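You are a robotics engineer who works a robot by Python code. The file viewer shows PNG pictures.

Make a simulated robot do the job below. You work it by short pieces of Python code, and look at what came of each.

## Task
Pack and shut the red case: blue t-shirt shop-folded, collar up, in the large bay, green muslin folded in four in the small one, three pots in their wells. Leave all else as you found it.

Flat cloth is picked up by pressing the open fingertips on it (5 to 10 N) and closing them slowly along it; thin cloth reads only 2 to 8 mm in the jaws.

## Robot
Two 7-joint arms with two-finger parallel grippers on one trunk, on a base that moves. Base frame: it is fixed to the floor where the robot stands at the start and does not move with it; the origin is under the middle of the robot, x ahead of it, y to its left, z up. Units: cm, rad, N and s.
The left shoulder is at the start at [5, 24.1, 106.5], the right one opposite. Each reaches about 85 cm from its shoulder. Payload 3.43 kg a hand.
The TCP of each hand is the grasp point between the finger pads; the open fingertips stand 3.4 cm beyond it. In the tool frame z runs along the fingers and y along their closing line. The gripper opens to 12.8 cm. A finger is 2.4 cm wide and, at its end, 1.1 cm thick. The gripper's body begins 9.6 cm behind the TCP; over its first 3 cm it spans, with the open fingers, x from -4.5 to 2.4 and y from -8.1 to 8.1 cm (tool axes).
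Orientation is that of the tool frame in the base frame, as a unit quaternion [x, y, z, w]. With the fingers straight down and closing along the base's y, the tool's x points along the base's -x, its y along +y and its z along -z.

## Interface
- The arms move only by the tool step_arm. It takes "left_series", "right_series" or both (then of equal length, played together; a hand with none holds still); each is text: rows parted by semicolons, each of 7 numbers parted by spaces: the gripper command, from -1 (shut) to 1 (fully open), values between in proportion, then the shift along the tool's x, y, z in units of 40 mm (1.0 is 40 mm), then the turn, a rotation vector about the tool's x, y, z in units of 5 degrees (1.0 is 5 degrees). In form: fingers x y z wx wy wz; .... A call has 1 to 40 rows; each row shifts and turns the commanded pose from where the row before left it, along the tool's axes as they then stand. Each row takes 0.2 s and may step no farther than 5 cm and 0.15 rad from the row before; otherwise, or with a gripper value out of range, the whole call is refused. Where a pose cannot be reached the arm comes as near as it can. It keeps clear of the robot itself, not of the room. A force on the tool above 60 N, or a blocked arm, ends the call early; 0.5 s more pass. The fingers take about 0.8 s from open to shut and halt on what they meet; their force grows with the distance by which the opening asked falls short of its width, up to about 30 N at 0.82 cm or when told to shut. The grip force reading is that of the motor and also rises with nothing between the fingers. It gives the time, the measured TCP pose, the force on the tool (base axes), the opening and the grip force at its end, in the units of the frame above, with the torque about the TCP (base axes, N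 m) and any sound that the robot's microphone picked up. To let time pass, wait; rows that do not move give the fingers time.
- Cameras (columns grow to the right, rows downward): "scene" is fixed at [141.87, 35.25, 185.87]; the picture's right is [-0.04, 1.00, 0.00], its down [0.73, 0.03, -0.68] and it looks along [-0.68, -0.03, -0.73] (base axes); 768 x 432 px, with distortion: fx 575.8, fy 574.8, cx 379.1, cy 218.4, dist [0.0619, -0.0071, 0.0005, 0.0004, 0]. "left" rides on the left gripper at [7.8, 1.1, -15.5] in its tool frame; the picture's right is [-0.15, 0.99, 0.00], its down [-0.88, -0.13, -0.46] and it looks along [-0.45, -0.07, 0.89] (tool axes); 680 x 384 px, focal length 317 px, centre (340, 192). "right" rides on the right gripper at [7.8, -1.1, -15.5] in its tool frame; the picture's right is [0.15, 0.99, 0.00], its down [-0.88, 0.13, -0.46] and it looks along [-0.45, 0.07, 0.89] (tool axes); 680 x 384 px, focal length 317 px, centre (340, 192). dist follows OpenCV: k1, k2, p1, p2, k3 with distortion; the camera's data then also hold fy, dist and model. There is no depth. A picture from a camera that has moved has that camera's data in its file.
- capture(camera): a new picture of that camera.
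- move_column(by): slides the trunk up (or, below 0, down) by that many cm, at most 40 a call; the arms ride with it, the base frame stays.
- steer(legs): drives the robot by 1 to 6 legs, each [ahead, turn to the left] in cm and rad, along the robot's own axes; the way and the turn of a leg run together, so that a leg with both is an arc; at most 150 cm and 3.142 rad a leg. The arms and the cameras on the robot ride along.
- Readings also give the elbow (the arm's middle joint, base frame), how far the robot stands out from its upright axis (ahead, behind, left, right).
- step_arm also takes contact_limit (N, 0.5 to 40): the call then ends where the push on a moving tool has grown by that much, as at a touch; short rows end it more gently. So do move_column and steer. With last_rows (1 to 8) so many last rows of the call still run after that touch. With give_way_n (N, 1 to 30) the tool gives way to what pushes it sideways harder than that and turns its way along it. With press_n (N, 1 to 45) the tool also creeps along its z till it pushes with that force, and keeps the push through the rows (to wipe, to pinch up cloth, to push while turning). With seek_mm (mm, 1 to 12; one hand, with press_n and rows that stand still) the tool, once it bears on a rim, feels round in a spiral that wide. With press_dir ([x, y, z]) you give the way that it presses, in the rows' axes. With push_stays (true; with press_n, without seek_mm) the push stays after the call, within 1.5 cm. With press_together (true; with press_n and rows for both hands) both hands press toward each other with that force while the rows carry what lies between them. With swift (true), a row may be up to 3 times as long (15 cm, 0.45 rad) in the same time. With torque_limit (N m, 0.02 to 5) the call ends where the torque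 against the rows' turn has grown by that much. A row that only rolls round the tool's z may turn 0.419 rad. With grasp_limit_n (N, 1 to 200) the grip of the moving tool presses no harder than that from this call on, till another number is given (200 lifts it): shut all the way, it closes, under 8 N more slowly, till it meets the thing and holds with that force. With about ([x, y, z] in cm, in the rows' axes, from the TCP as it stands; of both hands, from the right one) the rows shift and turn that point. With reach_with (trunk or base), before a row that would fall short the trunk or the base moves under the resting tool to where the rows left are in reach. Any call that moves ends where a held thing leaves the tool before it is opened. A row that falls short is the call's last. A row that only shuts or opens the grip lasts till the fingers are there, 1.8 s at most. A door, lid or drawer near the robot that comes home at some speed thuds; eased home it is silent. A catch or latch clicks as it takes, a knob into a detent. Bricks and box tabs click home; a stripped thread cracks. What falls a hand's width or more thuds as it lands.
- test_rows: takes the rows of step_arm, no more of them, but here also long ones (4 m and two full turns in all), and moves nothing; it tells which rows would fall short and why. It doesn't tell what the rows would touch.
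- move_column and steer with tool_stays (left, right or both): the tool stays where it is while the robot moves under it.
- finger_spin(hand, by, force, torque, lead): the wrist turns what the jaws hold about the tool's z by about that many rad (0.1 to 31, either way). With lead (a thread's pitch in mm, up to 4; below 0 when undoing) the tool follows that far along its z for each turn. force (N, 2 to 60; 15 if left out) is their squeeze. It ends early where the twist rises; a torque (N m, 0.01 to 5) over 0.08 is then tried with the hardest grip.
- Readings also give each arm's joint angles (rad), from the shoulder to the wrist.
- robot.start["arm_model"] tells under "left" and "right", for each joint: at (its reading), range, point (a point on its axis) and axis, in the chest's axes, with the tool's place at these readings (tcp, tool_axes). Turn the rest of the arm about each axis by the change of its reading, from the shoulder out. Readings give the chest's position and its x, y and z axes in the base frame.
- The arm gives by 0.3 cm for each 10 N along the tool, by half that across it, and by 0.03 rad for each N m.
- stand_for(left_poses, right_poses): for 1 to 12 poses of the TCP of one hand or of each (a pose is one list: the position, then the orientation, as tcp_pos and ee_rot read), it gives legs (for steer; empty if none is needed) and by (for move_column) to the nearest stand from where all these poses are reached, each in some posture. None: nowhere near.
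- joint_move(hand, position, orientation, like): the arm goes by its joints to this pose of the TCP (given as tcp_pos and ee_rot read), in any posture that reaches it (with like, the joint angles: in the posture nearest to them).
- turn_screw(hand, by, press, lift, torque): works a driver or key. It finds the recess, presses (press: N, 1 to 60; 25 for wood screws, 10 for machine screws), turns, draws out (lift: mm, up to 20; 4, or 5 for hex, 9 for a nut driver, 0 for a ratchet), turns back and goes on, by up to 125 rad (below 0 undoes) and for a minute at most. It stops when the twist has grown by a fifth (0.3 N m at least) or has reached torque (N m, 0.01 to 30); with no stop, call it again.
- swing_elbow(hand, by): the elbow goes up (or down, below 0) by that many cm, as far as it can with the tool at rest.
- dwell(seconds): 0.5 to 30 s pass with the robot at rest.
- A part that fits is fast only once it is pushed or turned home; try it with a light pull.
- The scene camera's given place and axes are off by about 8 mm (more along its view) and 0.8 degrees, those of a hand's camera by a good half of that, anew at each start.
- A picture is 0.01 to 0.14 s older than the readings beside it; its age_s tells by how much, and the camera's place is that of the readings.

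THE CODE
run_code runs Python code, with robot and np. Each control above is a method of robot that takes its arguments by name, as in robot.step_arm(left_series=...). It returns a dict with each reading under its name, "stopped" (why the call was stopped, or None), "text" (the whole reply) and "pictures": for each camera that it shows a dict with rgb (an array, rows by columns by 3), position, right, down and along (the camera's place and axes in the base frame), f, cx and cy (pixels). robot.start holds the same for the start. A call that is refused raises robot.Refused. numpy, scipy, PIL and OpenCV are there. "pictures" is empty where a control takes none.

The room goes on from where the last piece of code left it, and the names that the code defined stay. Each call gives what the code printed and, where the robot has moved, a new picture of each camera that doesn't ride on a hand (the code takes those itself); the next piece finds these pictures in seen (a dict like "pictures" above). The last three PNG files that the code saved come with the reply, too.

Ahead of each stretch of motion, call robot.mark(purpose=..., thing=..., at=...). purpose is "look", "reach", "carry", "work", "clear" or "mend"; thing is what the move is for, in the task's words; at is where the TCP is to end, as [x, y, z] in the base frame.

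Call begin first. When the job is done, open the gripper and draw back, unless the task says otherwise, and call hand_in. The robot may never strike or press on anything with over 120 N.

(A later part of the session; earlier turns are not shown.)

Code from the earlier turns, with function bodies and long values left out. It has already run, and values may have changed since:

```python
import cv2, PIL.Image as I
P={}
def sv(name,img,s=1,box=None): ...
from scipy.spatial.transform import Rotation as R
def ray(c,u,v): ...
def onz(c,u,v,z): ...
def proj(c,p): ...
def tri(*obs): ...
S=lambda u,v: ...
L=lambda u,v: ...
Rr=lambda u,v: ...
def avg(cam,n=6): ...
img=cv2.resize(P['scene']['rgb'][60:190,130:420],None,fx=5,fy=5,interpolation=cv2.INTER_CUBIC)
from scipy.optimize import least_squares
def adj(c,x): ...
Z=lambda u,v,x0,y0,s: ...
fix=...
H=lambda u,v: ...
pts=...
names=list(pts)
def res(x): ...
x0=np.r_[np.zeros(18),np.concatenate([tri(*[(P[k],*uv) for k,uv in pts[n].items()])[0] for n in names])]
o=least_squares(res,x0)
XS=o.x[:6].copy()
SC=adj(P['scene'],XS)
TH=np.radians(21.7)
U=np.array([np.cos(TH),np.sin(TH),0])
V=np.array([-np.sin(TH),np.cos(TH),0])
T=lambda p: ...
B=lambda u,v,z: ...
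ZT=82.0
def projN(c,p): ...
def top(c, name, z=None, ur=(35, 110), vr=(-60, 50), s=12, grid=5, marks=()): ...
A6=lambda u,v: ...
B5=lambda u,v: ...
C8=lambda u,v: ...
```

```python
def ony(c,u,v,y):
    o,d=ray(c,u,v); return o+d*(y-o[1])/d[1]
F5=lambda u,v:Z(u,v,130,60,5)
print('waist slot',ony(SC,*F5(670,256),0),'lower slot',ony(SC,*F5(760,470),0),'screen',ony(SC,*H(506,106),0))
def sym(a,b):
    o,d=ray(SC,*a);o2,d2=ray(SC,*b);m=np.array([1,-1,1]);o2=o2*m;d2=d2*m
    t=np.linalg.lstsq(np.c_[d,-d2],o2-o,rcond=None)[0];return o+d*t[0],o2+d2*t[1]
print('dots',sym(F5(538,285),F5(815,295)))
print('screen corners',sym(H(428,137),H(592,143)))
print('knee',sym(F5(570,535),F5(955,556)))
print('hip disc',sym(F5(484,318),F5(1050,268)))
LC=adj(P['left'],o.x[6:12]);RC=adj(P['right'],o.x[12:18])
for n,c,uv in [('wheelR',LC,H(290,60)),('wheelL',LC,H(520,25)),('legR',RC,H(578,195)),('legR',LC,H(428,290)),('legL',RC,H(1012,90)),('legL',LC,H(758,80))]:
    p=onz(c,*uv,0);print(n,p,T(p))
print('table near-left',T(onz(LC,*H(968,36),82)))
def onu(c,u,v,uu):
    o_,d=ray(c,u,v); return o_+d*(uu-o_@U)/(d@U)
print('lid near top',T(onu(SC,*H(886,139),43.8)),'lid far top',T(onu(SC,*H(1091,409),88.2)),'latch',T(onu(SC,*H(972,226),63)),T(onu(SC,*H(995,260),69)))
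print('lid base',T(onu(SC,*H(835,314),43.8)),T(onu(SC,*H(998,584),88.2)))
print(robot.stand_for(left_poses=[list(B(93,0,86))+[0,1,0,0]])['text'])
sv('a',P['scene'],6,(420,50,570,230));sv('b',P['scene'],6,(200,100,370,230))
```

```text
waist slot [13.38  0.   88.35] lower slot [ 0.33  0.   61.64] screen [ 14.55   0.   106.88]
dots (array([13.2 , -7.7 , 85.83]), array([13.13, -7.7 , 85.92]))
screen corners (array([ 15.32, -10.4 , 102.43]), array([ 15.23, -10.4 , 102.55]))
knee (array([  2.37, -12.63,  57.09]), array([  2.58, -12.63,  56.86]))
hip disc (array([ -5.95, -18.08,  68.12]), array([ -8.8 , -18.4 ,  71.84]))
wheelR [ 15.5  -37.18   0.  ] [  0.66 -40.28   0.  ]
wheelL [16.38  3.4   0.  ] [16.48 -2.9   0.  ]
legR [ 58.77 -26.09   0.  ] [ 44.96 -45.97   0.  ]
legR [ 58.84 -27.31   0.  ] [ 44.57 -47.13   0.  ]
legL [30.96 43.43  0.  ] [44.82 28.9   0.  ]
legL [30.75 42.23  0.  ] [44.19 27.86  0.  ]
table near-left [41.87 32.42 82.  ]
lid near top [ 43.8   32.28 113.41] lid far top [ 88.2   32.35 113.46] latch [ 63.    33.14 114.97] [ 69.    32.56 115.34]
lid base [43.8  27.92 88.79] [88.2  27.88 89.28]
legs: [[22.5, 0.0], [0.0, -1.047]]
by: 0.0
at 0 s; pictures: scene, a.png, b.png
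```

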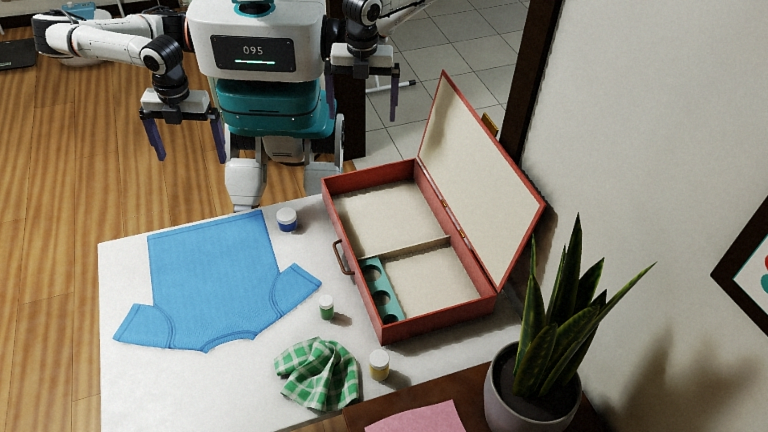

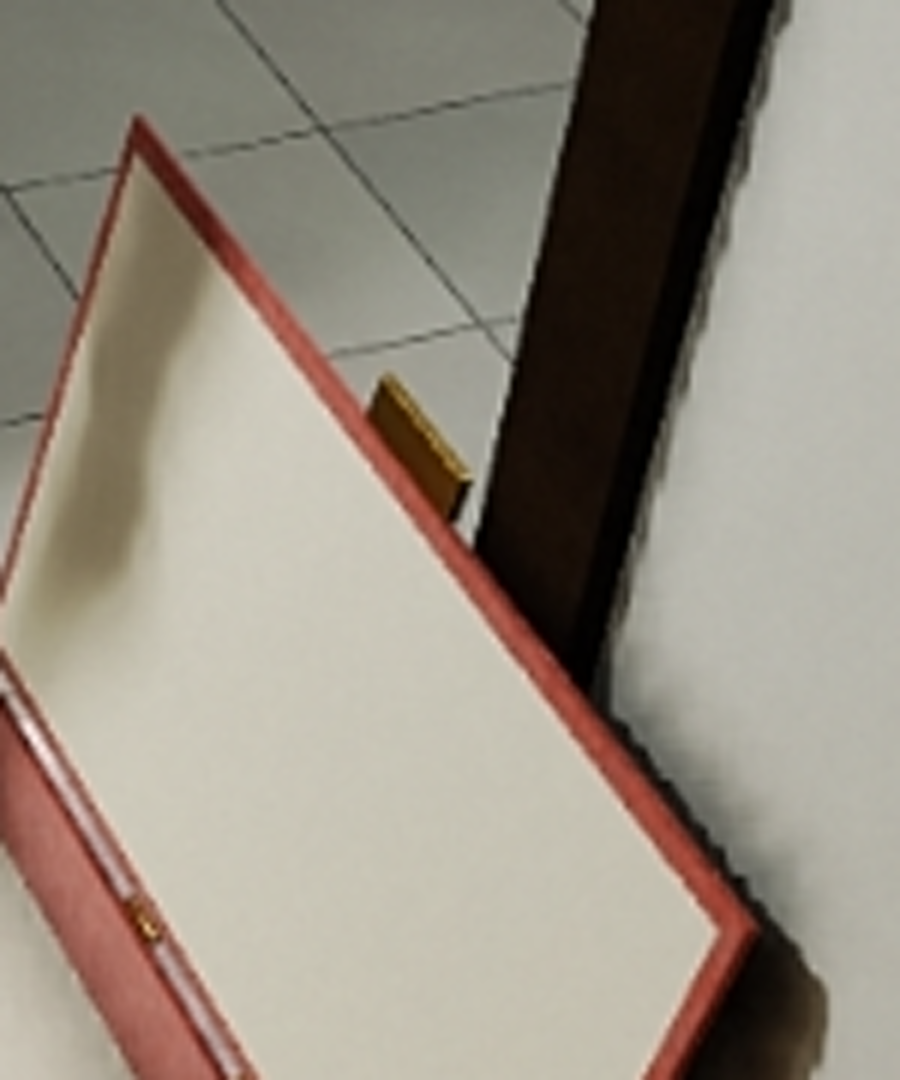

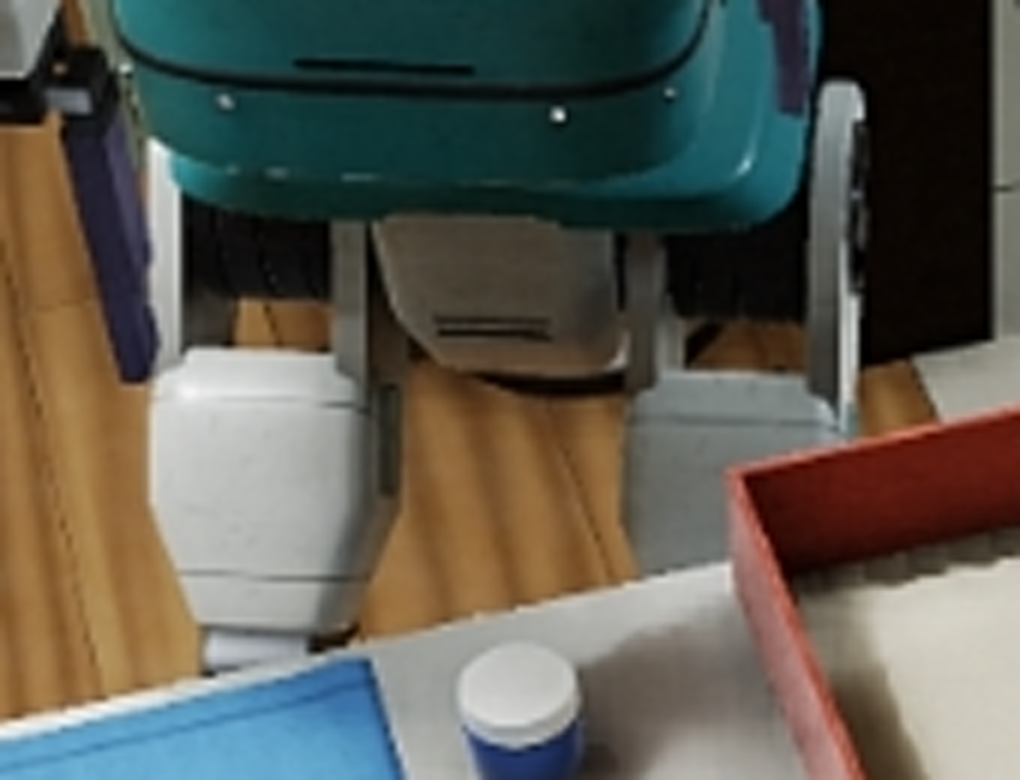

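```python
for n,c,uv in [('thr',RC,H(1090,5)),('thr',RC,H(1085,215)),('thr',LC,H(805,5)),('thr',LC,H(828,60)),('thr',SC,H(706,320)),('post base',SC,H(731,315))]:
    p=onz(c,*uv,0);print(n,T(p))
def onv(c,u,v,vv):
    o_,d=ray(c,u,v); return o_+d*(vv-o_@V)/(d@V)
for vv in (36,38,40):
    print(vv,[T(onv(SC,*H(*q),vv)) for q in [(1060,5),(1000,270),(1125,5),(1043,335),(1422,550)]])
AM=robot.start['arm_model']
def fk(side,q):
    m=AM[side];Rm=np.eye(3);t=np.zeros(3);pts=[]
    for i in range(7):
        a=np.array(m['axis'][i]);p=np.array(m['point'][i]);pts.append(Rm@p+t)
        Ri=R.from_rotvec(a/np.linalg.norm(a)*(q[i]-m['at'][i])).as_matrix()
        t=Rm@(p-Ri@p)+t;Rm=Rm@Ri
    return Rm@np.array(m['tcp'])+t,Rm@np.array(m['tool_axes']).T,np.array(pts)
def ik(side,p,Rt,q0=None,w=.02):
    m=AM[side];rg=np.array(m['range']);q0=np.array(m['at'] if q0 is None else q0)
    def f(q):
        a,b,_=fk(side,q);return np.r_[a-p,20*R.from_matrix(b@Rt.T).as_rotvec(),w*(q-q0)]
    s=least_squares(f,np.clip(q0,rg[:,0]+.06,rg[:,1]-.06),bounds=(rg[:,0]+.05,rg[:,1]-.05))
    return s.x,np.linalg.norm(s.fun[:6])
R0=np.diag([-1.,1,-1])
def ori(yaw=0,pitch=0,roll=0):
    # in table axes. yaw about up; pitch>0: fingers point away from robot (+u); roll>0: fingers point to +v
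    return R.from_euler('x',roll,degrees=True).as_matrix()@R.from_euler('y',-pitch,degrees=True).as_matrix()@R.from_euler('z',yaw,degrees=True).as_matrix()@R0
RT=R.from_euler('z',TH).as_matrix()
def chk(side,stand,tip,Rt,q0=None,zc=106.5):
    Rs=R.from_euler('z',stand[2],degrees=True).as_matrix();o_=np.array([stand[0],stand[1],zc])
    p=np.array(tip,float)-3.4*Rt[:,2]
    q,e=ik(side,Rs.T@(p-o_),Rs.T@Rt,q0);el=Rs@fk(side,q)[2][3]+o_
    return q,round(e,2),el
for stand in [(16,-15,0),(18,-10,-10)]:
  print(stand)
  for side,tip,Rt in [('left',(69,-8,82),ori()),('left',(69,-29,82),ori(0,0,35)),('right',(46,-14.5,82),ori()),('right',(46,-23,82),ori(0,0,35)),('right',(69,-44,82),ori()),('right',(69,-23,82),ori(0,0,-35)),('left',(46,-38,82),ori()),('left',(46,-29,82),ori(0,0,-35)),('left',(76,-21,82),ori(-90)),('right',(76,-31,82),ori(90)),('left',(56,15,82),ori()),('left',(80,17,82),ori(0,20)),('left',(93,0,84),ori(0,35))]:
    print(side,tip,*chk(side,stand,tip,Rt))
```

```text
thr [35.14 40.69  0.  ]
thr [68.74 41.87  0.  ]
thr [38.12 39.75  0.  ]
thr [47.51 39.68  0.  ]
thr [-56.45  40.95   0.  ]
post base [-56.29  47.26   0.  ]
36 [array([ 65.34,  36.  , 138.67]), array([ 65.25,  36.  , 110.34]), array([ 73.66,  36.  , 142.64]), array([ 74.66,  36.  , 109.45]), array([116.17,  36.  , 126.8 ])]
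38 [array([ 62.48,  38.  , 136.98]), array([ 62.39,  38.  , 107.63]), array([ 71.11,  38.  , 141.1 ]), array([ 72.13,  38.  , 106.71]), array([115.15,  38.  , 124.69])]
40 [array([ 59.63,  40.  , 135.3 ]), array([ 59.53,  40.  , 104.92]), array([ 68.55,  40.  , 139.55]), array([ 69.61,  40.  , 103.96]), array([114.13,  40.  , 122.57])]
(16, -15, 0)
left (69, -8, 82) [-1.1   2.52  1.05  1.79 -1.26  0.99 -2.12] 8.4 [ 44.77  25.87 117.43]
left (69, -29, 82) [-1.1   2.52  1.18  2.03 -1.52  0.88 -1.84] 30.49 [ 44.72  25.78 117.66]
right (46, -14.5, 82) [ 1.84  0.21 -1.72  2.05 -1.37  1.38 -1.35] 0.0 [ 50.69 -43.69 114.41]
right (46, -23, 82) [ 1.64  1.14 -1.75  2.43 -1.43  0.89 -1.94] 0.0 [ 35.6  -66.53 107.15]
right (69, -44, 82) [ 1.78  0.8  -1.81  1.45 -1.42  1.5  -2.51] 0.0 [ 43.6  -59.99 110.8 ]
right (69, -23, 82) [ 1.72 -0.22 -2.01  0.82 -1.48  1.84 -2.19] 0.0 [ 50.62 -30.52 110.18]
left (46, -38, 82) [-1.1   2.52  1.23  2.35 -1.41  0.59 -1.47] 24.86 [ 44.7   25.75 117.75]
left (46, -29, 82) [-1.1   2.52  1.04  2.37 -1.59  0.34 -1.43] 10.14 [ 44.77  25.88 117.41]
left (76, -21, 82) [-1.1   2.52  1.01  2.   -1.85  0.6  -2.95] 20.33 [ 44.78  25.9  117.36]
right (76, -31, 82) [ 2.19  0.3  -2.52  1.81 -1.73  0.69 -2.95] 12.36 [ 46.29 -47.1  122.68]
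left (56, 15, 82) [-0.67  2.25  0.51  2.03 -1.19  1.12 -2.38] 0.0 [ 34.95  32.52 121.42]
left (80, 17, 82) [-1.05  2.52  0.67  1.33 -1.16  0.86 -2.65] 0.0 [ 44.21  26.26 118.01]
left (93, 0, 84) [-1.1   2.52  0.85  1.53 -1.74  0.51 -2.1 ] 10.64 [ 44.79  26.06 117.07]
(18, -10, -10)
left (69, -8, 82) [-1.1   2.52  1.06  1.8  -1.25  1.1  -1.94] 5.09 [ 53.42  25.25 117.44]
left (69, -29, 82) [-1.1   2.52  1.17  1.98 -1.43  0.95 -1.73] 28.35 [ 53.37  25.18 117.64]
right (46, -14.5, 82) [ 1.84  0.2  -1.7   2.09 -1.38  1.38 -1.46] 0.0 [ 47.29 -44.06 114.29]
right (46, -23, 82) [ 1.61  1.1  -1.71  2.34 -1.28  0.96 -2.2 ] 0.0 [ 29.79 -63.65 106.91]
right (69, -44, 82) [ 1.75  0.63 -1.79  1.29 -1.4   1.5  -2.68] 0.0 [ 41.3  -55.55 110.73]
right (69, -23, 82) [ 1.74 -0.3  -2.01  0.86 -1.5   1.8  -2.26] 0.0 [ 49.01 -29.02 110.59]
left (46, -38, 82) [-1.1   2.52  1.21  2.31 -1.41  0.59 -1.34] 24.71 [ 53.35  25.16 117.73]
left (46, -29, 82) [-1.1   2.52  1.05  2.39 -1.8   0.37 -1.09] 10.14 [ 53.43  25.26 117.42]
left (76, -21, 82) [-1.1   2.52  1.03  1.95 -1.7   0.72 -2.95] 16.57 [ 53.43  25.27 117.39]
right (76, -31, 82) [ 2.19  0.19 -2.52  1.79 -1.81  0.6  -2.95] 13.28 [ 43.48 -43.81 122.87]
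left (56, 15, 82) [-0.45  2.04  0.38  2.28 -1.31  1.22 -2.11] 0.0 [ 39.85  38.34 118.94]
left (80, 17, 82) [-0.82  2.31  0.5   1.67 -1.36  0.84 -2.35] 0.0 [ 47.78  31.8  119.9 ]
left (93, 0, 84) [-1.1   2.52  0.84  1.52 -1.77  0.69 -1.95] 5.06 [ 53.49  25.45 117.05]
at 0 s; pictures: none, as the robot has not moved
```

```python
def simlegs(legs,x=0.12,y=-0.05,h=-0.004):
    for s,t in legs:
        c=s if abs(t)<1e-6 else s*np.sin(t/2)/(t/2)
        x+=c*np.cos(h+t/2);y+=c*np.sin(h+t/2);h+=t
    return T(np.array([x,y,0]))[:2],np.degrees(h-TH)
def mk(x): return [[2,x[0]],[x[1],0],[4,TH+0.004-x[0]]]
s=least_squares(lambda x:simlegs(mk(x))[0]-[16.5,-20],[-.6,18]);legs=np.round(mk(s.x),3).tolist();print(legs,simlegs(legs))
ST={}
def upd(r,show=True):
    for k,v in r.items():
        if k not in('pictures','text'): ST[k]=v
    if show:
        print('t',r.get('time_s'),'stopped:',r.get('stopped'))
        for s in('left','right'):
            if s+'_tcp_pos' in r:
                p,Rm=pose(s);print(s,'tip',p+3.4*Rm[:,2],'z',Rm[:,2],'w',r[s+'_width'],'g',r[s+'_grasp_force'],'F',T(np.array(r[s+'_wrist_force'])),'q',np.array(r[s+'_joint angles']),'el',T(np.array(r[s+'_elbow'])))
        for l in r['text'].split('\n'):
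            if not any(l.startswith(k) for k in('left_','right_','time_s','trunk','robot x','stands','chest')): print('  |',l)
    return r
def pose(s): return T(np.array(ST[s+'_tcp_pos'])),RT.T@R.from_quat(ST[s+'_ee_rot']).as_matrix()
def stand():
    x,y,h=ST['robot x, y, heading'];p=T(np.array([x,y,0]));return (p[0],p[1],np.degrees(h-TH))
def mark(purpose,thing,t): robot.mark(purpose=purpose,thing=thing,at=[round(float(a),1) for a in B(*t)])
mark('reach','blue t-shirt',(68,-9,86))
r=upd(robot.steer(legs=legs));print(stand(),ST['stands out'],ST['chest position'])
for c in['left','right']:
    P[c]=avg(c,4);sv(c,P[c],2)
```

```text
[[2.0, -0.591], [20.406, 0.0], [4.0, 0.974]] (array([ 16.5, -20. ]), np.float64(0.015100435458201793))
t 5.8 stopped: None
left tip [ 49.79   8.89 103.21] z [ 0.  0. -1.] w 12.79 g 0.0 F [ 0.44  1.11 -1.5 ] q [-0.19  2.27  0.68  1.96 -0.78  1.64 -2.41] el [ 26.26  27.33 126.7 ]
right tip [ 59.63 -29.52  96.17] z [ 0. -0. -1.] w 12.79 g 0.1 F [0.11 1.89 1.  ] q [ 2.02  0.5  -1.62  1.68 -1.16  1.69 -1.94] el [ 47.6  -56.72 118.7 ]
(np.float64(16.560301147349772), np.float64(-19.91439996357123), np.float64(1.2183118052329316)) [47.0, 28.0, 55.0, 43.0] [22.82, -12.45, 106.52]
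at 6 s; pictures: scene, left.png, right.png
```

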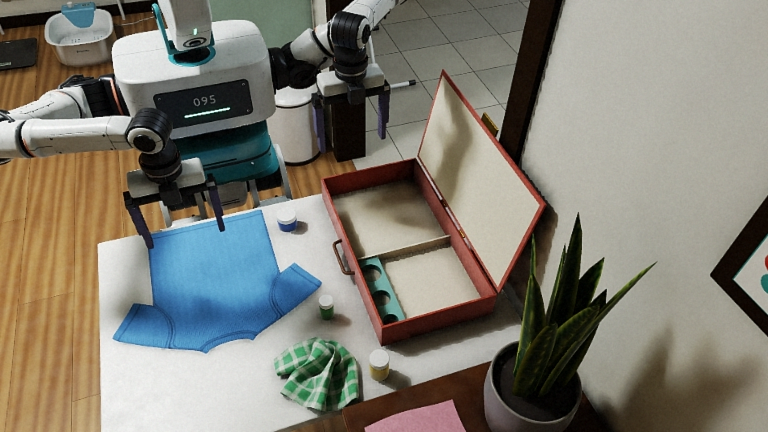

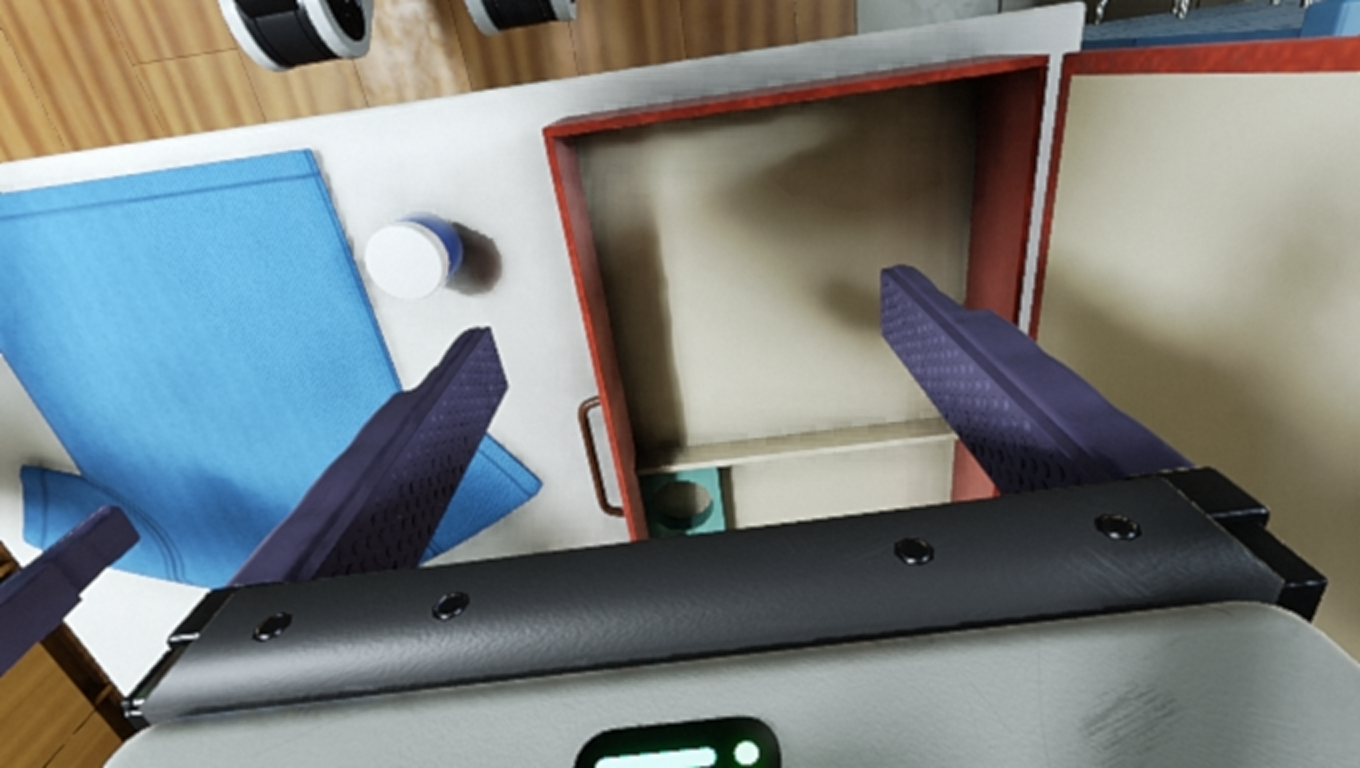

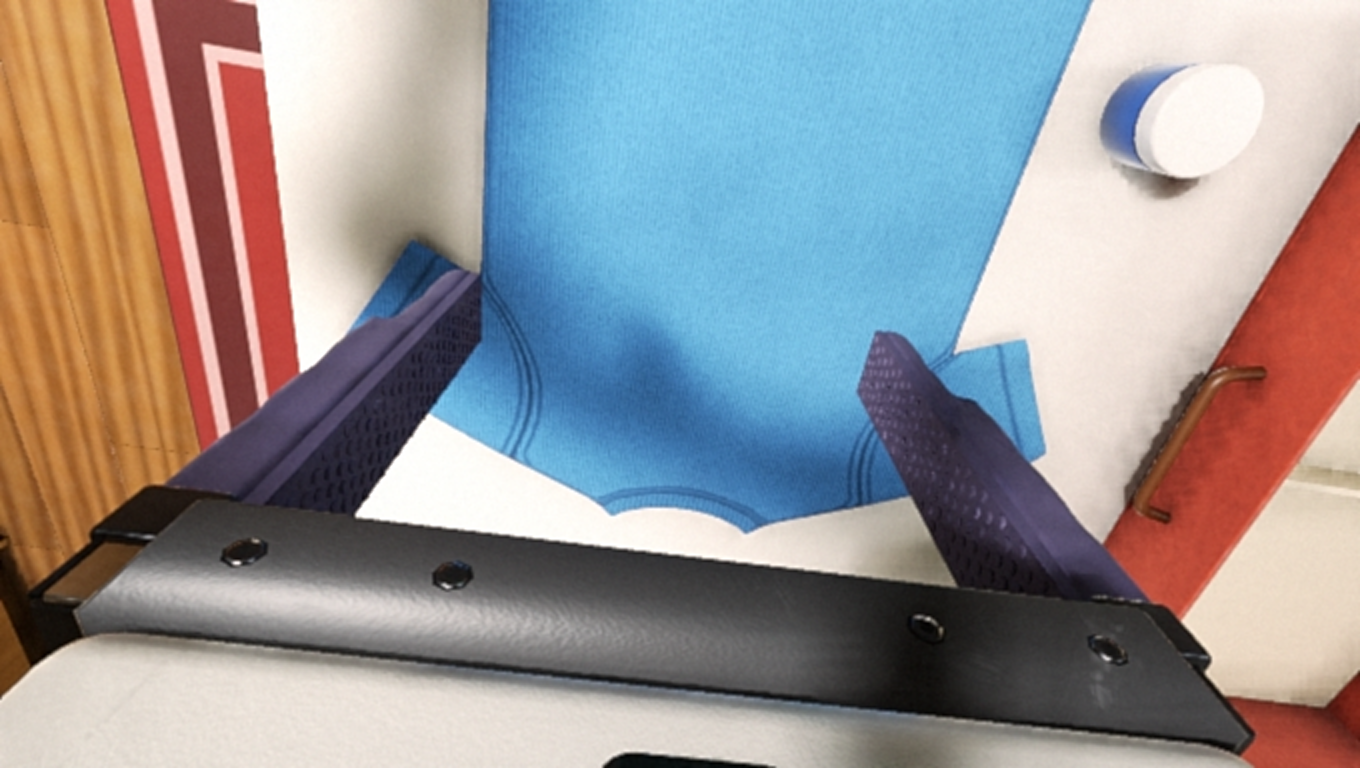

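```python
def adjc(c,x):
    c=dict(c);M=np.array([c['right'],c['down'],c['along']]).T
    c['position']=np.array(c['position'])+M@x[:3];M=M@R.from_rotvec(np.radians(x[3:6])).as_matrix()
    c['right'],c['down'],c['along']=M.T;return c
VW={'s':('scene',P['scene']),'l1':('left',adj(LC,-o.x[6:12])),'r1':('right',adj(RC,-o.x[12:18])),'l2':('left',P['left']),'r2':('right',P['right'])}
OB={'rimA':dict(s=A6(67,231),l1=H(536,359),r1=H(1335,303),l2=H(543,129)),
'rimB':dict(s=A6(637,104),l1=H(937,129),l2=H(1048,56)),
'rimC':dict(s=A6(432,1124)),'baseC':dict(s=A6(432,1236)),
'baseA':dict(l1=H(553,316),r1=H(1218,256)),
'hemL':dict(s=B5(807,99),r1=H(929,313),l2=H(313,149)),
'hemR':dict(s=B5(236,231),r1=H(479,405),l1=H(138,553)),
'blue':dict(s=B5(932,120),r1=H(1048,421),l2=H(406,260),r2=H(1205,120)),
'cuffLhi':dict(s=B5(1110,467),l2=H(543,485),r2=H(1046,452)),
'cuffLlo':dict(s=B5(972,364),r2=H(1026,339)),
'cuffRlo':dict(s=B5(168,568),r2=H(414,240),l2=H(20,465)),
'pitL':dict(s=B5(902,413),r2=H(955,353)),
'neckR':dict(s=B5(531,818),r2=H(611,516)),'neckL':dict(s=B5(768,750),r2=H(750,533)),
'well1':dict(s=A6(365,797),l2=H(682,504)),'tabL':dict(l1=H(968,36),l2=H(1083,3))}
flat=['hemL','hemR','cuffLhi','cuffLlo','cuffRlo','pitL','neckR','neckL']
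CI={'scene':0,'left':1,'right':2}
def ba(extra=None):
    names=list(OB)
    def res(x):
        cams={k:adjc(c,x[6*CI[n]:6*CI[n]+6]) for k,(n,c) in VW.items()}
        r=[x[:3]/.6,x[3:6]/.6,x[6:18]/.3]
        for p,uv in fix: r.append((proj(cams['s'],p)-uv)/1.0)
        X=x[19:].reshape(-1,3);zt=x[18]
        for n,p in zip(names,X):
            for k,uv in OB[n].items(): r.append((proj(cams[k],p)-uv)/.7)
        g=lambda n:X[names.index(n)]
        r.append([(g(n)[2]-zt-.25)/.08 for n in flat]+[(g(n)[2]-zt)/.08 for n in['baseA','baseC','tabL']]+[(g('rimA')[2]-g(n)[2])/.05 for n in['rimB','rimC']])
        r.append((g('rimA')-g('baseA'))[:2]/.1);r.append((g('rimC')-g('baseC'))[:2]/.1)
        if extra: r.append(extra(x,g))
        return np.concatenate(r)
    x0=np.r_[np.zeros(18),82,np.concatenate([onz(VW[k][1],*uv,84) for n in names for k,uv in list(OB[n].items())[:1]])]
    s=least_squares(res,x0,loss='soft_l1');print(s.x[:18].reshape(3,6),'zt',s.x[18],s.cost,np.abs(s.fun).max())
    for n,p in zip(names,s.x[19:].reshape(-1,3)): print(n,T(p))
    return s.x
X=ba();CX={k:X[6*i:6*i+6] for k,i in CI.items()}
def cam(n,k=3): return adjc(avg(n,k),CX[n])
def mkrows(side,traj,start=None):
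    # traj: list of (tip pos, R, width cm)
    p,Rm=start or pose(side);rows=[]
    for tp,Rn,w in traj:
        pn=np.array(tp,float)-3.4*Rn[:,2]
        d=Rm.T@(pn-p)/4;rv=np.degrees(R.from_matrix(Rm.T@Rn).as_rotvec())/5
        rows.append(' '.join('%.4f'%a for a in[np.clip(w/6.4-1,-1,1),*d,*rv]));p,Rm=pn,Rn
    return '; '.join(rows)
def tip(s):
    p,Rm=pose(s);return p+3.4*Rm[:,2]
print(robot.test_rows(left_series=mkrows('left',[((68,-8,92),ori(),4),((68,-8,82),ori(),4),((68,-18,91),ori(),4),((68,-29,84),ori(0,0,35),4)]))['text'])
qn=np.array([1.8,.6,-1.7,1.6,-1.3,1.5,-2.2])
for side,tp,Rt in [('left',(68,-8,92),ori()),('left',(68,-8,82),ori()),('left',(68,-29,84),ori(0,0,35)),('left',(68,-29,84),ori(0,0,15)),('left',(46,-38,82),ori()),('left',(46,-29,82),ori(0,0,-35)),('left',(75,-26,82),ori(90))]:
    print(side,tp,*chk(side,stand(),tp,Rt,qn))
```

```text
[[ 0.08 -0.02  0.15 -0.28  0.82 -0.75]
 [-0.11  0.25 -0.83  0.13  0.08  0.35]
 [ 0.08 -0.21 -0.97 -0.18  0.04 -0.2 ]] zt 82.09574470307328 21.16971041838953 3.2170710294543787
rimA [43.89  2.76 89.02]
rimB [43.87 27.48 89.02]
rimC [88.37  2.73 89.02]
baseC [88.39  2.76 82.09]
baseA [43.81  2.73 82.12]
hemL [ 43.45 -12.66  82.33]
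hemR [ 43.35 -39.41  82.27]
blue [49.94 -7.67 85.67]
cuffLhi [69.4  -4.52 82.34]
cuffLlo [62.19 -8.96 82.37]
cuffRlo [ 62.16 -43.38  82.44]
pitL [ 63.75 -12.61  82.34]
neckR [ 78.86 -30.86  82.35]
neckL [ 78.79 -21.45  82.33]
well1 [71.52  6.12 84.08]
tabL [41.9  32.66 82.09]
left hand would fall short: row 1, 2, 3, 4 (row 1: joint 1, 2 at its end (1 is at the shoulder); short by 6.6 cm and 0.0 rad; no clear posture reaches the last pose from here; with reach_with the robot looks for a place from which the rows are in reach)
left (68, -8, 92) [ 1.91  0.39 -1.69  1.35 -1.27  1.65 -2.21] 0.0 [ 48.69  14.85 115.96]
left (68, -8, 82) [ 1.75  0.42 -1.76  1.43 -1.39  1.48 -2.17] 0.0 [ 49.55  15.62 111.42]
left (68, -29, 84) [ 1.62 -0.35 -1.57  0.86 -1.8   1.87 -2.03] 7.52 [ 49.69  -7.64 107.9 ]
left (68, -29, 84) [ 1.66 -0.35 -1.57  0.73 -1.63  1.75 -2.1 ] 2.44 [ 49.62  -7.65 109.  ]
left (46, -38, 82) [ 1.67 -0.35 -1.57  1.43 -1.47  1.54 -1.39] 0.32 [ 49.58  -7.65 109.44]
left (46, -29, 82) [ 1.45  0.44 -1.55  2.22 -1.8   1.02 -1.36] 0.0 [ 49.47  16.33 102.96]
left (75, -26, 82) [ 1.62 -0.35 -1.57  0.36 -1.54  1.58 -0.88] 0.78 [ 49.7   -7.64 107.85]
at 6 s; pictures: scene
```

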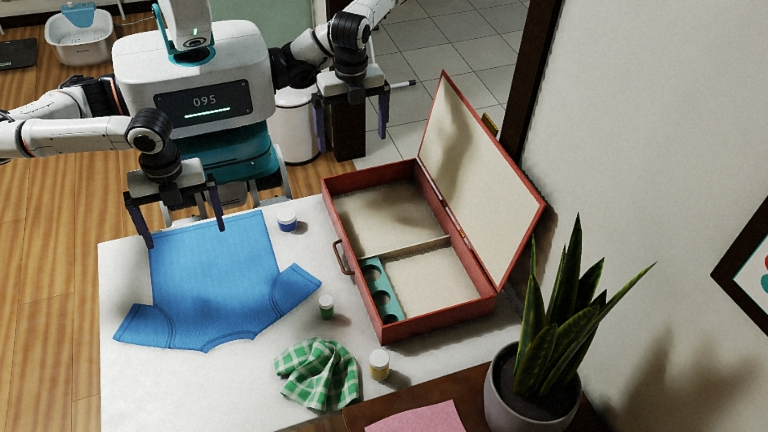

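```python
ZT=82.1
def world(side,q):
    st=stand();Rs=R.from_euler('z',st[2],degrees=True).as_matrix();o_=np.array([st[0],st[1],ST['chest position'][2]])
    p,Rm,pts=fk(side,q);return Rs@(p+3.4*Rm[:,2])+o_,Rs@Rm,pts@Rs.T+o_
q0=np.array(ST['left_joint angles'])
for tp in [(46,-8,98),(46,-12,96)]:
  for qn in [np.array([1.8,.6,-1.7,2,-1.3,1.5,-1.8]),np.array([2.3,.6,-2.1,2,-1.0,1.5,-1.8])]:
    q,e,el=chk('left',stand(),tp,ori(),qn);print(tp,q,e,el)
    for t in np.linspace(0,1,7):
        p,Rm,pts=world('left',q0+(q-q0)*t);print('   ',p,Rm[:,2],pts[3])
qn=np.array([1.8,.6,-1.7,1.6,-1.3,1.5,-2.2])
for side,tp,Rt in [('right',(67.9,-8.3,82.3),ori(29)),('right',(67.9,-8.3,82.3),ori(20)),('right',(67.9,-8.3,82.3),ori(20,10)),('right',(68.8,-27.8,83.4),ori(-29,0,40)),('left',(45.5,-15,82.3),ori()),('left',(45.5,-21,83.4),ori(0,0,40)),('left',(45.5,-37.1,82.3),ori()),('right',(67.9,-43.8,82.3),ori(-29)),('right',(68.8,-24.3,83.6),ori(29,0,-35))]:
    print(side,tp,*chk(side,stand(),tp,Rt,qn))
```

```text
(46, -8, 98) [ 2.12  0.63 -1.47  2.12 -0.97  1.69 -1.62] 0.0 [ 42.82  21.55 120.4 ]
    [ 49.65   9.15 103.2 ] [ 0. -0. -1.] [ 26.    27.43 126.66]
    [ 48.21  14.08 102.89] [ 0.1  -0.21 -0.97] [ 19.72  32.29 119.93]
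    [ 48.18  12.84 100.71] [ 0.13 -0.44 -0.89] [ 19.54  34.93 111.45]
    [49.11  6.7  99.62] [ 0.06 -0.59 -0.8 ] [ 25.14  35.08 105.48]
    [48.74 -1.18 99.88] [-0.07 -0.58 -0.81] [ 33.57  32.69 105.1 ]
    [46.84 -7.02 99.49] [-0.12 -0.37 -0.92] [ 40.64  28.02 110.81]
    [46.   -8.   98.02] [-0. -0. -1.] [ 42.82  21.55 120.42]
(46, -8, 98) [ 2.46  0.61 -1.84  2.12 -0.81  1.46 -1.8 ] 0.0 [ 37.74  20.86 126.81]
    [ 49.65   9.15 103.2 ] [ 0. -0. -1.] [ 26.    27.43 126.66]
    [ 48.5   13.64 103.15] [ 0.13 -0.26 -0.96] [ 19.05  32.38 119.66]
    [ 48.99  11.14 101.59] [ 0.16 -0.53 -0.83] [ 19.28  35.   110.94]
    [ 49.79   3.47 101.59] [ 0.06 -0.68 -0.73] [ 25.81  34.99 105.86]
    [ 48.27  -5.16 102.14] [-0.09 -0.64 -0.76] [ 34.3   32.37 107.72]
    [ 45.69 -10.01 100.52] [-0.14 -0.39 -0.91] [ 39.45  27.47 115.99]
    [46.   -8.   98.02] [-0.  0. -1.] [ 37.74  20.86 126.83]
(46, -12, 96) [ 2.09  0.5  -1.5   2.09 -1.01  1.62 -1.54] 0.0 [ 45.13  17.96 120.59]
    [ 49.65   9.15 103.2 ] [ 0. -0. -1.] [ 26.    27.43 126.66]
    [ 48.68  14.02 102.55] [ 0.11 -0.24 -0.97] [ 19.91  32.59 119.31]
    [ 49.2   12.19 100.1 ] [ 0.14 -0.48 -0.87] [ 20.34  35.13 110.29]
    [50.45  4.95 99.08] [ 0.05 -0.63 -0.77] [ 26.8   34.74 104.2 ]
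    [49.74 -4.19 99.46] [-0.09 -0.61 -0.79] [ 35.96  31.45 104.19]
    [ 47.08 -10.91  98.62] [-0.15 -0.39 -0.91] [ 43.26  25.64 110.55]
    [ 46.   -12.    96.02] [-0. -0. -1.] [ 45.13  17.96 120.61]
(46, -12, 96) [ 2.41  0.47 -1.83  2.09 -0.84  1.38 -1.72] 0.0 [ 40.1   17.16 127.4 ]
    [ 49.65   9.15 103.2 ] [ 0. -0. -1.] [ 26.    27.43 126.66]
    [ 49.02  13.37 102.94] [ 0.13 -0.29 -0.95] [ 19.31  32.67 119.06]
    [ 50.06  10.19 101.4 ] [ 0.17 -0.57 -0.81] [ 20.22  35.17 109.87]
    [ 50.98   1.39 101.74] [ 0.05 -0.73 -0.69] [ 27.64  34.61 104.81]
    [ 48.83  -8.45 102.4 ] [-0.12 -0.68 -0.72] [ 36.81  31.06 107.2 ]
    [ 45.44 -14.07  99.96] [-0.17 -0.41 -0.89] [ 42.11  24.99 116.18]
    [ 46.   -12.    96.02] [-0. -0. -1.] [ 40.1   17.16 127.42]
right (67.9, -8.3, 82.3) [ 1.7  -0.27 -1.72  0.76 -1.35  1.53 -2.61] 0.0 [ 51.01 -33.16 109.96]
right (67.9, -8.3, 82.3) [ 1.7  -0.27 -1.73  0.76 -1.35  1.53 -2.45] 0.0 [ 51.   -33.15 110.01]
right (67.9, -8.3, 82.3) [ 1.75 -0.18 -1.76  1.07 -1.47  1.41 -2.23] 0.0 [ 51.65 -35.92 111.58]
right (68.8, -27.8, 83.4) [ 1.53  0.8  -1.59  1.53 -1.04  1.08 -2.04] 0.0 [ 45.58 -64.2  105.51]
left (45.5, -15, 82.3) [ 1.85  0.37 -1.71  2.2  -1.38  1.39 -1.37] 0.0 [ 49.37  14.4  114.32]
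left (45.5, -21, 83.4) [ 1.77 -0.35 -1.77  1.47 -1.22  1.96 -1.37] 1.28 [ 49.24  -7.62 111.83]
left (45.5, -37.1, 82.3) [ 1.84 -0.35 -1.68  1.46 -1.3   1.4  -1.39] 0.0 [ 48.83  -7.55 113.77]
right (67.9, -43.8, 82.3) [ 1.8   0.78 -1.81  1.57 -1.41  1.49 -1.84] 0.0 [ 45.5  -63.75 111.28]
right (68.8, -24.3, 83.6) [ 1.72 -0.3  -1.96  0.73 -1.49  1.91 -2.7 ] 0.0 [ 50.72 -32.45 110.02]
at 6 s; pictures: none, as the robot has not moved
```

```python
LH=np.array([27.9,89.1]);LT=np.array([32.4,113.5])
def dlid(p):
    p=np.atleast_2d(p);d=LT-LH;t=np.clip(((p[:,1:]-LH)@d)/(d@d),0,1);q=LH+t[:,None]*d
    du=np.maximum(0,np.maximum(43.8-p[:,0],p[:,0]-88.4));return np.sqrt(du**2+((p[:,1:]-q)**2).sum(1))
def armpts(side,q):
    p,Rm,pts=world(side,q);t=np.linspace(0,1,9)[:,None]
    return np.r_[pts[1]+(pts[3]-pts[1])*t,pts[3]+(pts[5]-pts[3])*t],np.array([p+Rm@np.array(a) for a in[(0,7,0),(0,-7,0),(0,8,-14),(0,-8,-14),(9,0,-19),(0,0,-27)]])
out=[]
for tp in [(46,0,100),(46,-5,100),(44,-5,103),(46,-10,100),(46,-14,98),(42,-10,102)]:
  for q1 in[2.3,2.6,2.85]:
    q,e,el=chk('left',stand(),tp,ori(),np.array([q1,.7,-1.7-(q1-2.1)*1.2,2.1,-.8,1.5,-1.9]))
    c=[];c2=[];zs=[]
    for t in np.linspace(0,1,21):
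        a,b=armpts('left',q0+(q-q0)*t);c.append(dlid(a).min());c2.append(dlid(b).min());zs.append(b[:2,1].min())
    print(tp,q,e,el,'arm',round(min(c),1),'hand',round(min(c2),1),'vmin',round(min(zs),1))
```

```text
(46, 0, 100) [ 2.5   0.88 -1.85  2.15 -0.84  1.65 -1.95] 0.0 [ 33.68  27.18 123.29] arm 8.5 hand 5.7 vmin -8.5
(46, 0, 100) [ 2.74  0.81 -2.13  2.15 -0.75  1.52 -2.07] 0.0 [ 30.41  25.72 126.96] arm 8.2 hand 5.7 vmin -10.4
(46, 0, 100) [ 2.89  0.73 -2.31  2.15 -0.67  1.43 -2.17] 0.0 [ 27.99  23.95 129.54] arm 7.8 hand 5.9 vmin -12.0
(46, -5, 100) [ 2.49  0.71 -1.82  2.11 -0.8   1.56 -1.86] 0.0 [ 36.07  23.36 125.89] arm 7.3 hand 6.1 vmin -13.6
(46, -5, 100) [ 2.7   0.65 -2.06  2.11 -0.7   1.44 -1.99] 0.0 [ 32.65  21.84 129.36] arm 7.5 hand 6.3 vmin -15.1
(46, -5, 100) [ 2.83  0.58 -2.21  2.11 -0.61  1.36 -2.09] 0.0 [ 30.15  20.13 131.63] arm 7.5 hand 6.5 vmin -16.4
(44, -5, 103) [ 2.55  0.71 -1.77  2.09 -0.71  1.63 -1.84] 0.0 [ 34.68  23.42 126.84] arm 7.8 hand 6.5 vmin -13.2
(44, -5, 103) [ 2.76  0.66 -2.01  2.09 -0.62  1.52 -1.98] 0.0 [ 30.91  22.07 129.99] arm 8.0 hand 6.6 vmin -14.4
(44, -5, 103) [ 2.9   0.59 -2.18  2.09 -0.53  1.44 -2.09] 0.0 [ 28.11  20.44 132.08] arm 7.9 hand 6.6 vmin -15.6
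(46, -10, 100) [ 2.47  0.54 -1.8   2.04 -0.77  1.49 -1.79] 0.0 [ 38.13  19.01 127.87] arm 5.7 hand 6.4 vmin -18.4
(46, -10, 100) [ 2.66  0.49 -2.    2.04 -0.65  1.38 -1.92] 0.0 [ 34.67  17.56 131.07] arm 6.3 hand 6.6 vmin -19.6
(46, -10, 100) [ 2.78  0.43 -2.13  2.04 -0.56  1.31 -2.03] 0.0 [ 32.12  15.97 133.07] arm 6.3 hand 6.8 vmin -20.7
(46, -14, 98) [ 2.44  0.41 -1.8   2.01 -0.79  1.41 -1.72] 0.0 [ 40.08  15.28 128.46] arm 4.9 hand 6.4 vmin -22.5
(46, -14, 98) [ 2.6   0.36 -1.97  2.01 -0.66  1.3  -1.85] 0.0 [ 36.73  13.84 131.56] arm 5.1 hand 6.8 vmin -23.6
(46, -14, 98) [ 2.71  0.31 -2.08  2.01 -0.56  1.23 -1.95] 0.0 [ 34.24  12.36 133.45] arm 5.5 hand 7.1 vmin -24.6
(42, -10, 102) [ 2.56  0.56 -1.74  2.1  -0.67  1.52 -1.73] 0.0 [ 36.07  19.48 129.06] arm 6.4 hand 7.2 vmin -18.2
(42, -10, 102) [ 2.75  0.52 -1.94  2.1  -0.56  1.42 -1.87] 0.0 [ 32.12  18.25 131.95] arm 7.1 hand 7.3 vmin -19.1
(42, -10, 102) [ 2.88  0.46 -2.08  2.1  -0.47  1.35 -1.99] 0.0 [ 29.17  16.77 133.77] arm 7.1 hand 7.5 vmin -20.0
at 6 s; pictures: none, as the robot has not moved
```

```python
mark('reach','blue t-shirt',(45,-4,107))
r=upd(robot.move_column(by=6),False);print(ST['chest position'])
def chk2(side,tp,Rt,q=None): return chk(side,stand(),tp,Rt,ST[side+'_joint angles'] if q is None else q,ST['chest position'][2])
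def tobase(tp,Rt):
    p=np.array(tp,float)-3.4*Rt[:,2];return [float(a) for a in B(*p)],[float(a) for a in R.from_matrix(RT@Rt).as_quat()]
q0=np.array(ST['left_joint angles']);tp=(45,-4,103)
q,e,el=chk2('left',tp,ori(),np.array([2.55,.75,-1.95,2.1,-.8,1.5,-1.9]))
c=[[dlid(x).min() for x in armpts('left',q0+(q-q0)*t)] for t in np.linspace(0,1,21)];print(q,e,el,np.min(c,0))
if np.min(c,0)[0]>9:
    pp,qq=tobase(tp,ori());r=upd(robot.joint_move(hand='left',position=pp,orientation=qq,like=[float(a) for a in q]))
```

```text
[22.83, -12.43, 112.58]
[ 2.55  0.74 -1.95  2.22 -0.82  1.45 -1.87] 0.0 [ 34.72  24.18 132.15] [9.66 7.71]
Traceback (most recent call last):
  File "code12", line 11, in <module>
    pp,qq=tobase(tp,ori());r=upd(robot.joint_move(hand='left',position=pp,orientation=qq,like=[float(a) for a in q]))
                                 ~~~~~~~~~~~~~~~~^^^^^^^^^^^^^^^^^^^^^^^^^^^^^^^^^^^^^^^^^^^^^^^^^^^^^^^^^^^^^^^^^^^
Refused: it found no way there; nothing moved
at 7 s; pictures: scene
```

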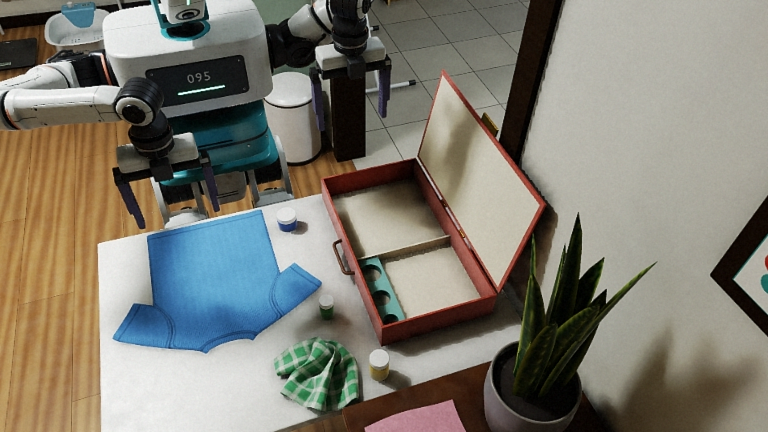

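```python
for t in np.linspace(0,1,9):
    p,Rm,pts=world('left',q0+(q-q0)*t);print('   ',p,Rm[:,2],pts[3],pts[5])
for tp in [(45,-4,103),(50,0,103),(46,-10,100),(46,-15,90),(46,-15,82.3),(55,5,103)]:
    print(tp,robot.test_rows(left_series=mkrows('left',[(tp,ori(),4)]))['text'])
```

```text
[ 49.61   9.16 109.15] [-0.  0. -1.] [ 26.04  27.45 132.68] [ 49.65   9.15 136.15]
    [ 48.34  13.28 109.26] [ 0.09 -0.17 -0.98] [ 19.99  31.11 128.24] [ 45.91  17.84 135.76]
    [ 47.82  13.43 107.91] [ 0.15 -0.37 -0.92] [ 17.64  33.71 121.97] [ 43.73  23.3  132.71]
    [ 48.26  10.   106.74] [ 0.15 -0.54 -0.83] [ 19.3   35.11 116.14] [ 44.27  24.53 129.14]
    [ 48.55   4.3  106.56] [ 0.07 -0.64 -0.77] [ 24.03  35.22 112.82] [ 46.61  21.56 127.24]
    [ 47.65  -1.71 106.73] [-0.04 -0.63 -0.77] [ 29.95  34.05 113.25] [ 48.64  15.37 127.61]
    [ 45.84  -5.99 106.05] [-0.11 -0.51 -0.85] [ 34.83  31.71 117.48] [ 48.78   7.74 129.11]
    [ 44.58  -6.97 104.33] [-0.09 -0.28 -0.95] [ 36.76  28.34 124.41] [ 47.12   0.69 130.1 ]
    [ 45.  -4. 103.] [-0.  0. -1.] [ 34.72  24.18 132.15] [ 45.  -4. 130.]
(45, -4, 103) every row is in reach
(50, 0, 103) every row is in reach
(46, -10, 100) every row is in reach
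(46, -15, 90) left hand would fall short: row 1 (row 1: joint 1, 2 at its end (1 is at the shoulder); short by 6.4 cm and 0.0 rad; another posture of the arm reaches the last pose; with reach_with the robot looks for a place from which the rows are in reach)
(46, -15, 82.3) left hand would fall short: row 1 (row 1: joint 1, 2 at its end (1 is at the shoulder); short by 8.7 cm and 0.0 rad; another posture of the arm reaches the last pose; with reach_with the robot looks for a place from which the rows are in reach)
(55, 5, 103) every row is in reach
at 7 s; pictures: scene
```

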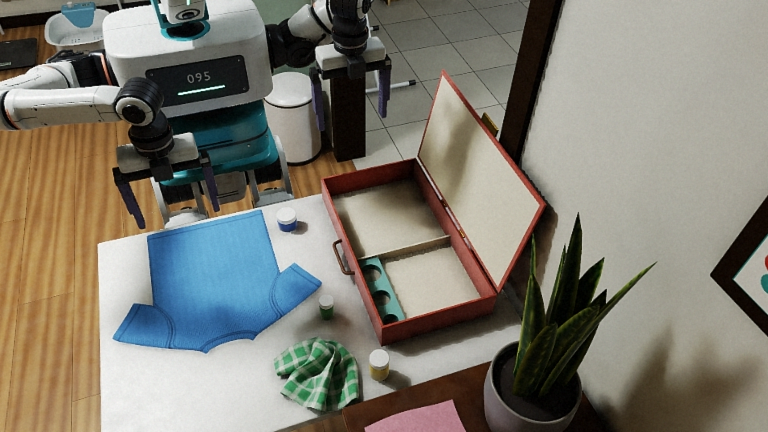

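```python
done=False
for tp,q1 in [((46,-8,100),2.3),((46,-5,100),2.1),((46,-10,98),2.1),((44,-5,106),2.3),((42,-8,104),2.3),((48,2,105),2.2),((46,0,108),2.4),((40,0,106),2.3),((46,-14,95),2.0),((46,-14,95),2.3)]:
    q,e,el=chk2('left',tp,ori(),np.array([q1,.7,-1.7-(q1-2.1)*1.0,2.1,-1.0,1.5,-1.7]))
    c=np.min([[dlid(x).min() for x in armpts('left',q0+(q-q0)*t)] for t in np.linspace(0,1,21)],0);print(tp,q,e,el,c)
    if c[0]<7.5: continue
    pp,qq=tobase(tp,ori());mark('reach','blue t-shirt',(tp[0],tp[1],tp[2]+3.4))
    try:
        r=upd(robot.joint_move(hand='left',position=pp,orientation=qq,like=[float(a) for a in q]));done=True;break
    except robot.Refused as ex: print('  refused',ex)
```

```text
(46, -8, 100) [ 2.32  0.63 -1.8   2.2  -0.95  1.43 -1.71] 0.0 [ 40.25  21.36 130.05] [6.75 7.54]
(46, -5, 100) [ 2.19  0.76 -1.66  2.24 -1.02  1.56 -1.71] 0.0 [ 40.28  24.51 126.23] [7.25 7.29]
(46, -10, 98) [ 2.15  0.57 -1.68  2.2  -1.06  1.46 -1.59] 0.0 [ 43.57  19.89 127.23] [5.57 7.38]
(44, -5, 106) [ 2.44  0.74 -1.72  2.17 -0.8   1.59 -1.77] 0.0 [ 36.53  24.05 130.89] [9.29 8.08]
  refused it found no way there; nothing moved
(42, -8, 104) [ 2.43  0.65 -1.7   2.23 -0.79  1.49 -1.66] 0.0 [ 37.87  21.77 131.99] [7.86 8.7 ]
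  refused it found no way there; nothing moved
(48, 2, 105) [ 2.32  0.94 -1.72  2.12 -0.95  1.74 -1.97] 0.0 [ 35.19  28.52 125.93] [10.13  6.15]
t 12.3 stopped: None
left tip [ 47.99   2.03 105.03] z [ 0.  0. -1.] w 12.79 g 0.0 F [ 1.71 -2.19 -2.2 ] q [ 2.26  0.96 -1.64  2.13 -0.97  1.78 -1.94] el [ 35.94  28.64 124.8 ]
right tip [ 59.6  -29.52 102.16] z [ 0.  0. -1.] w 12.79 g 0.0 F [-1.19  0.26  0.9 ] q [ 2.03  0.5  -1.63  1.69 -1.15  1.68 -1.94] el [ 47.51 -56.68 125.  ]
at 12 s; pictures: scene
```

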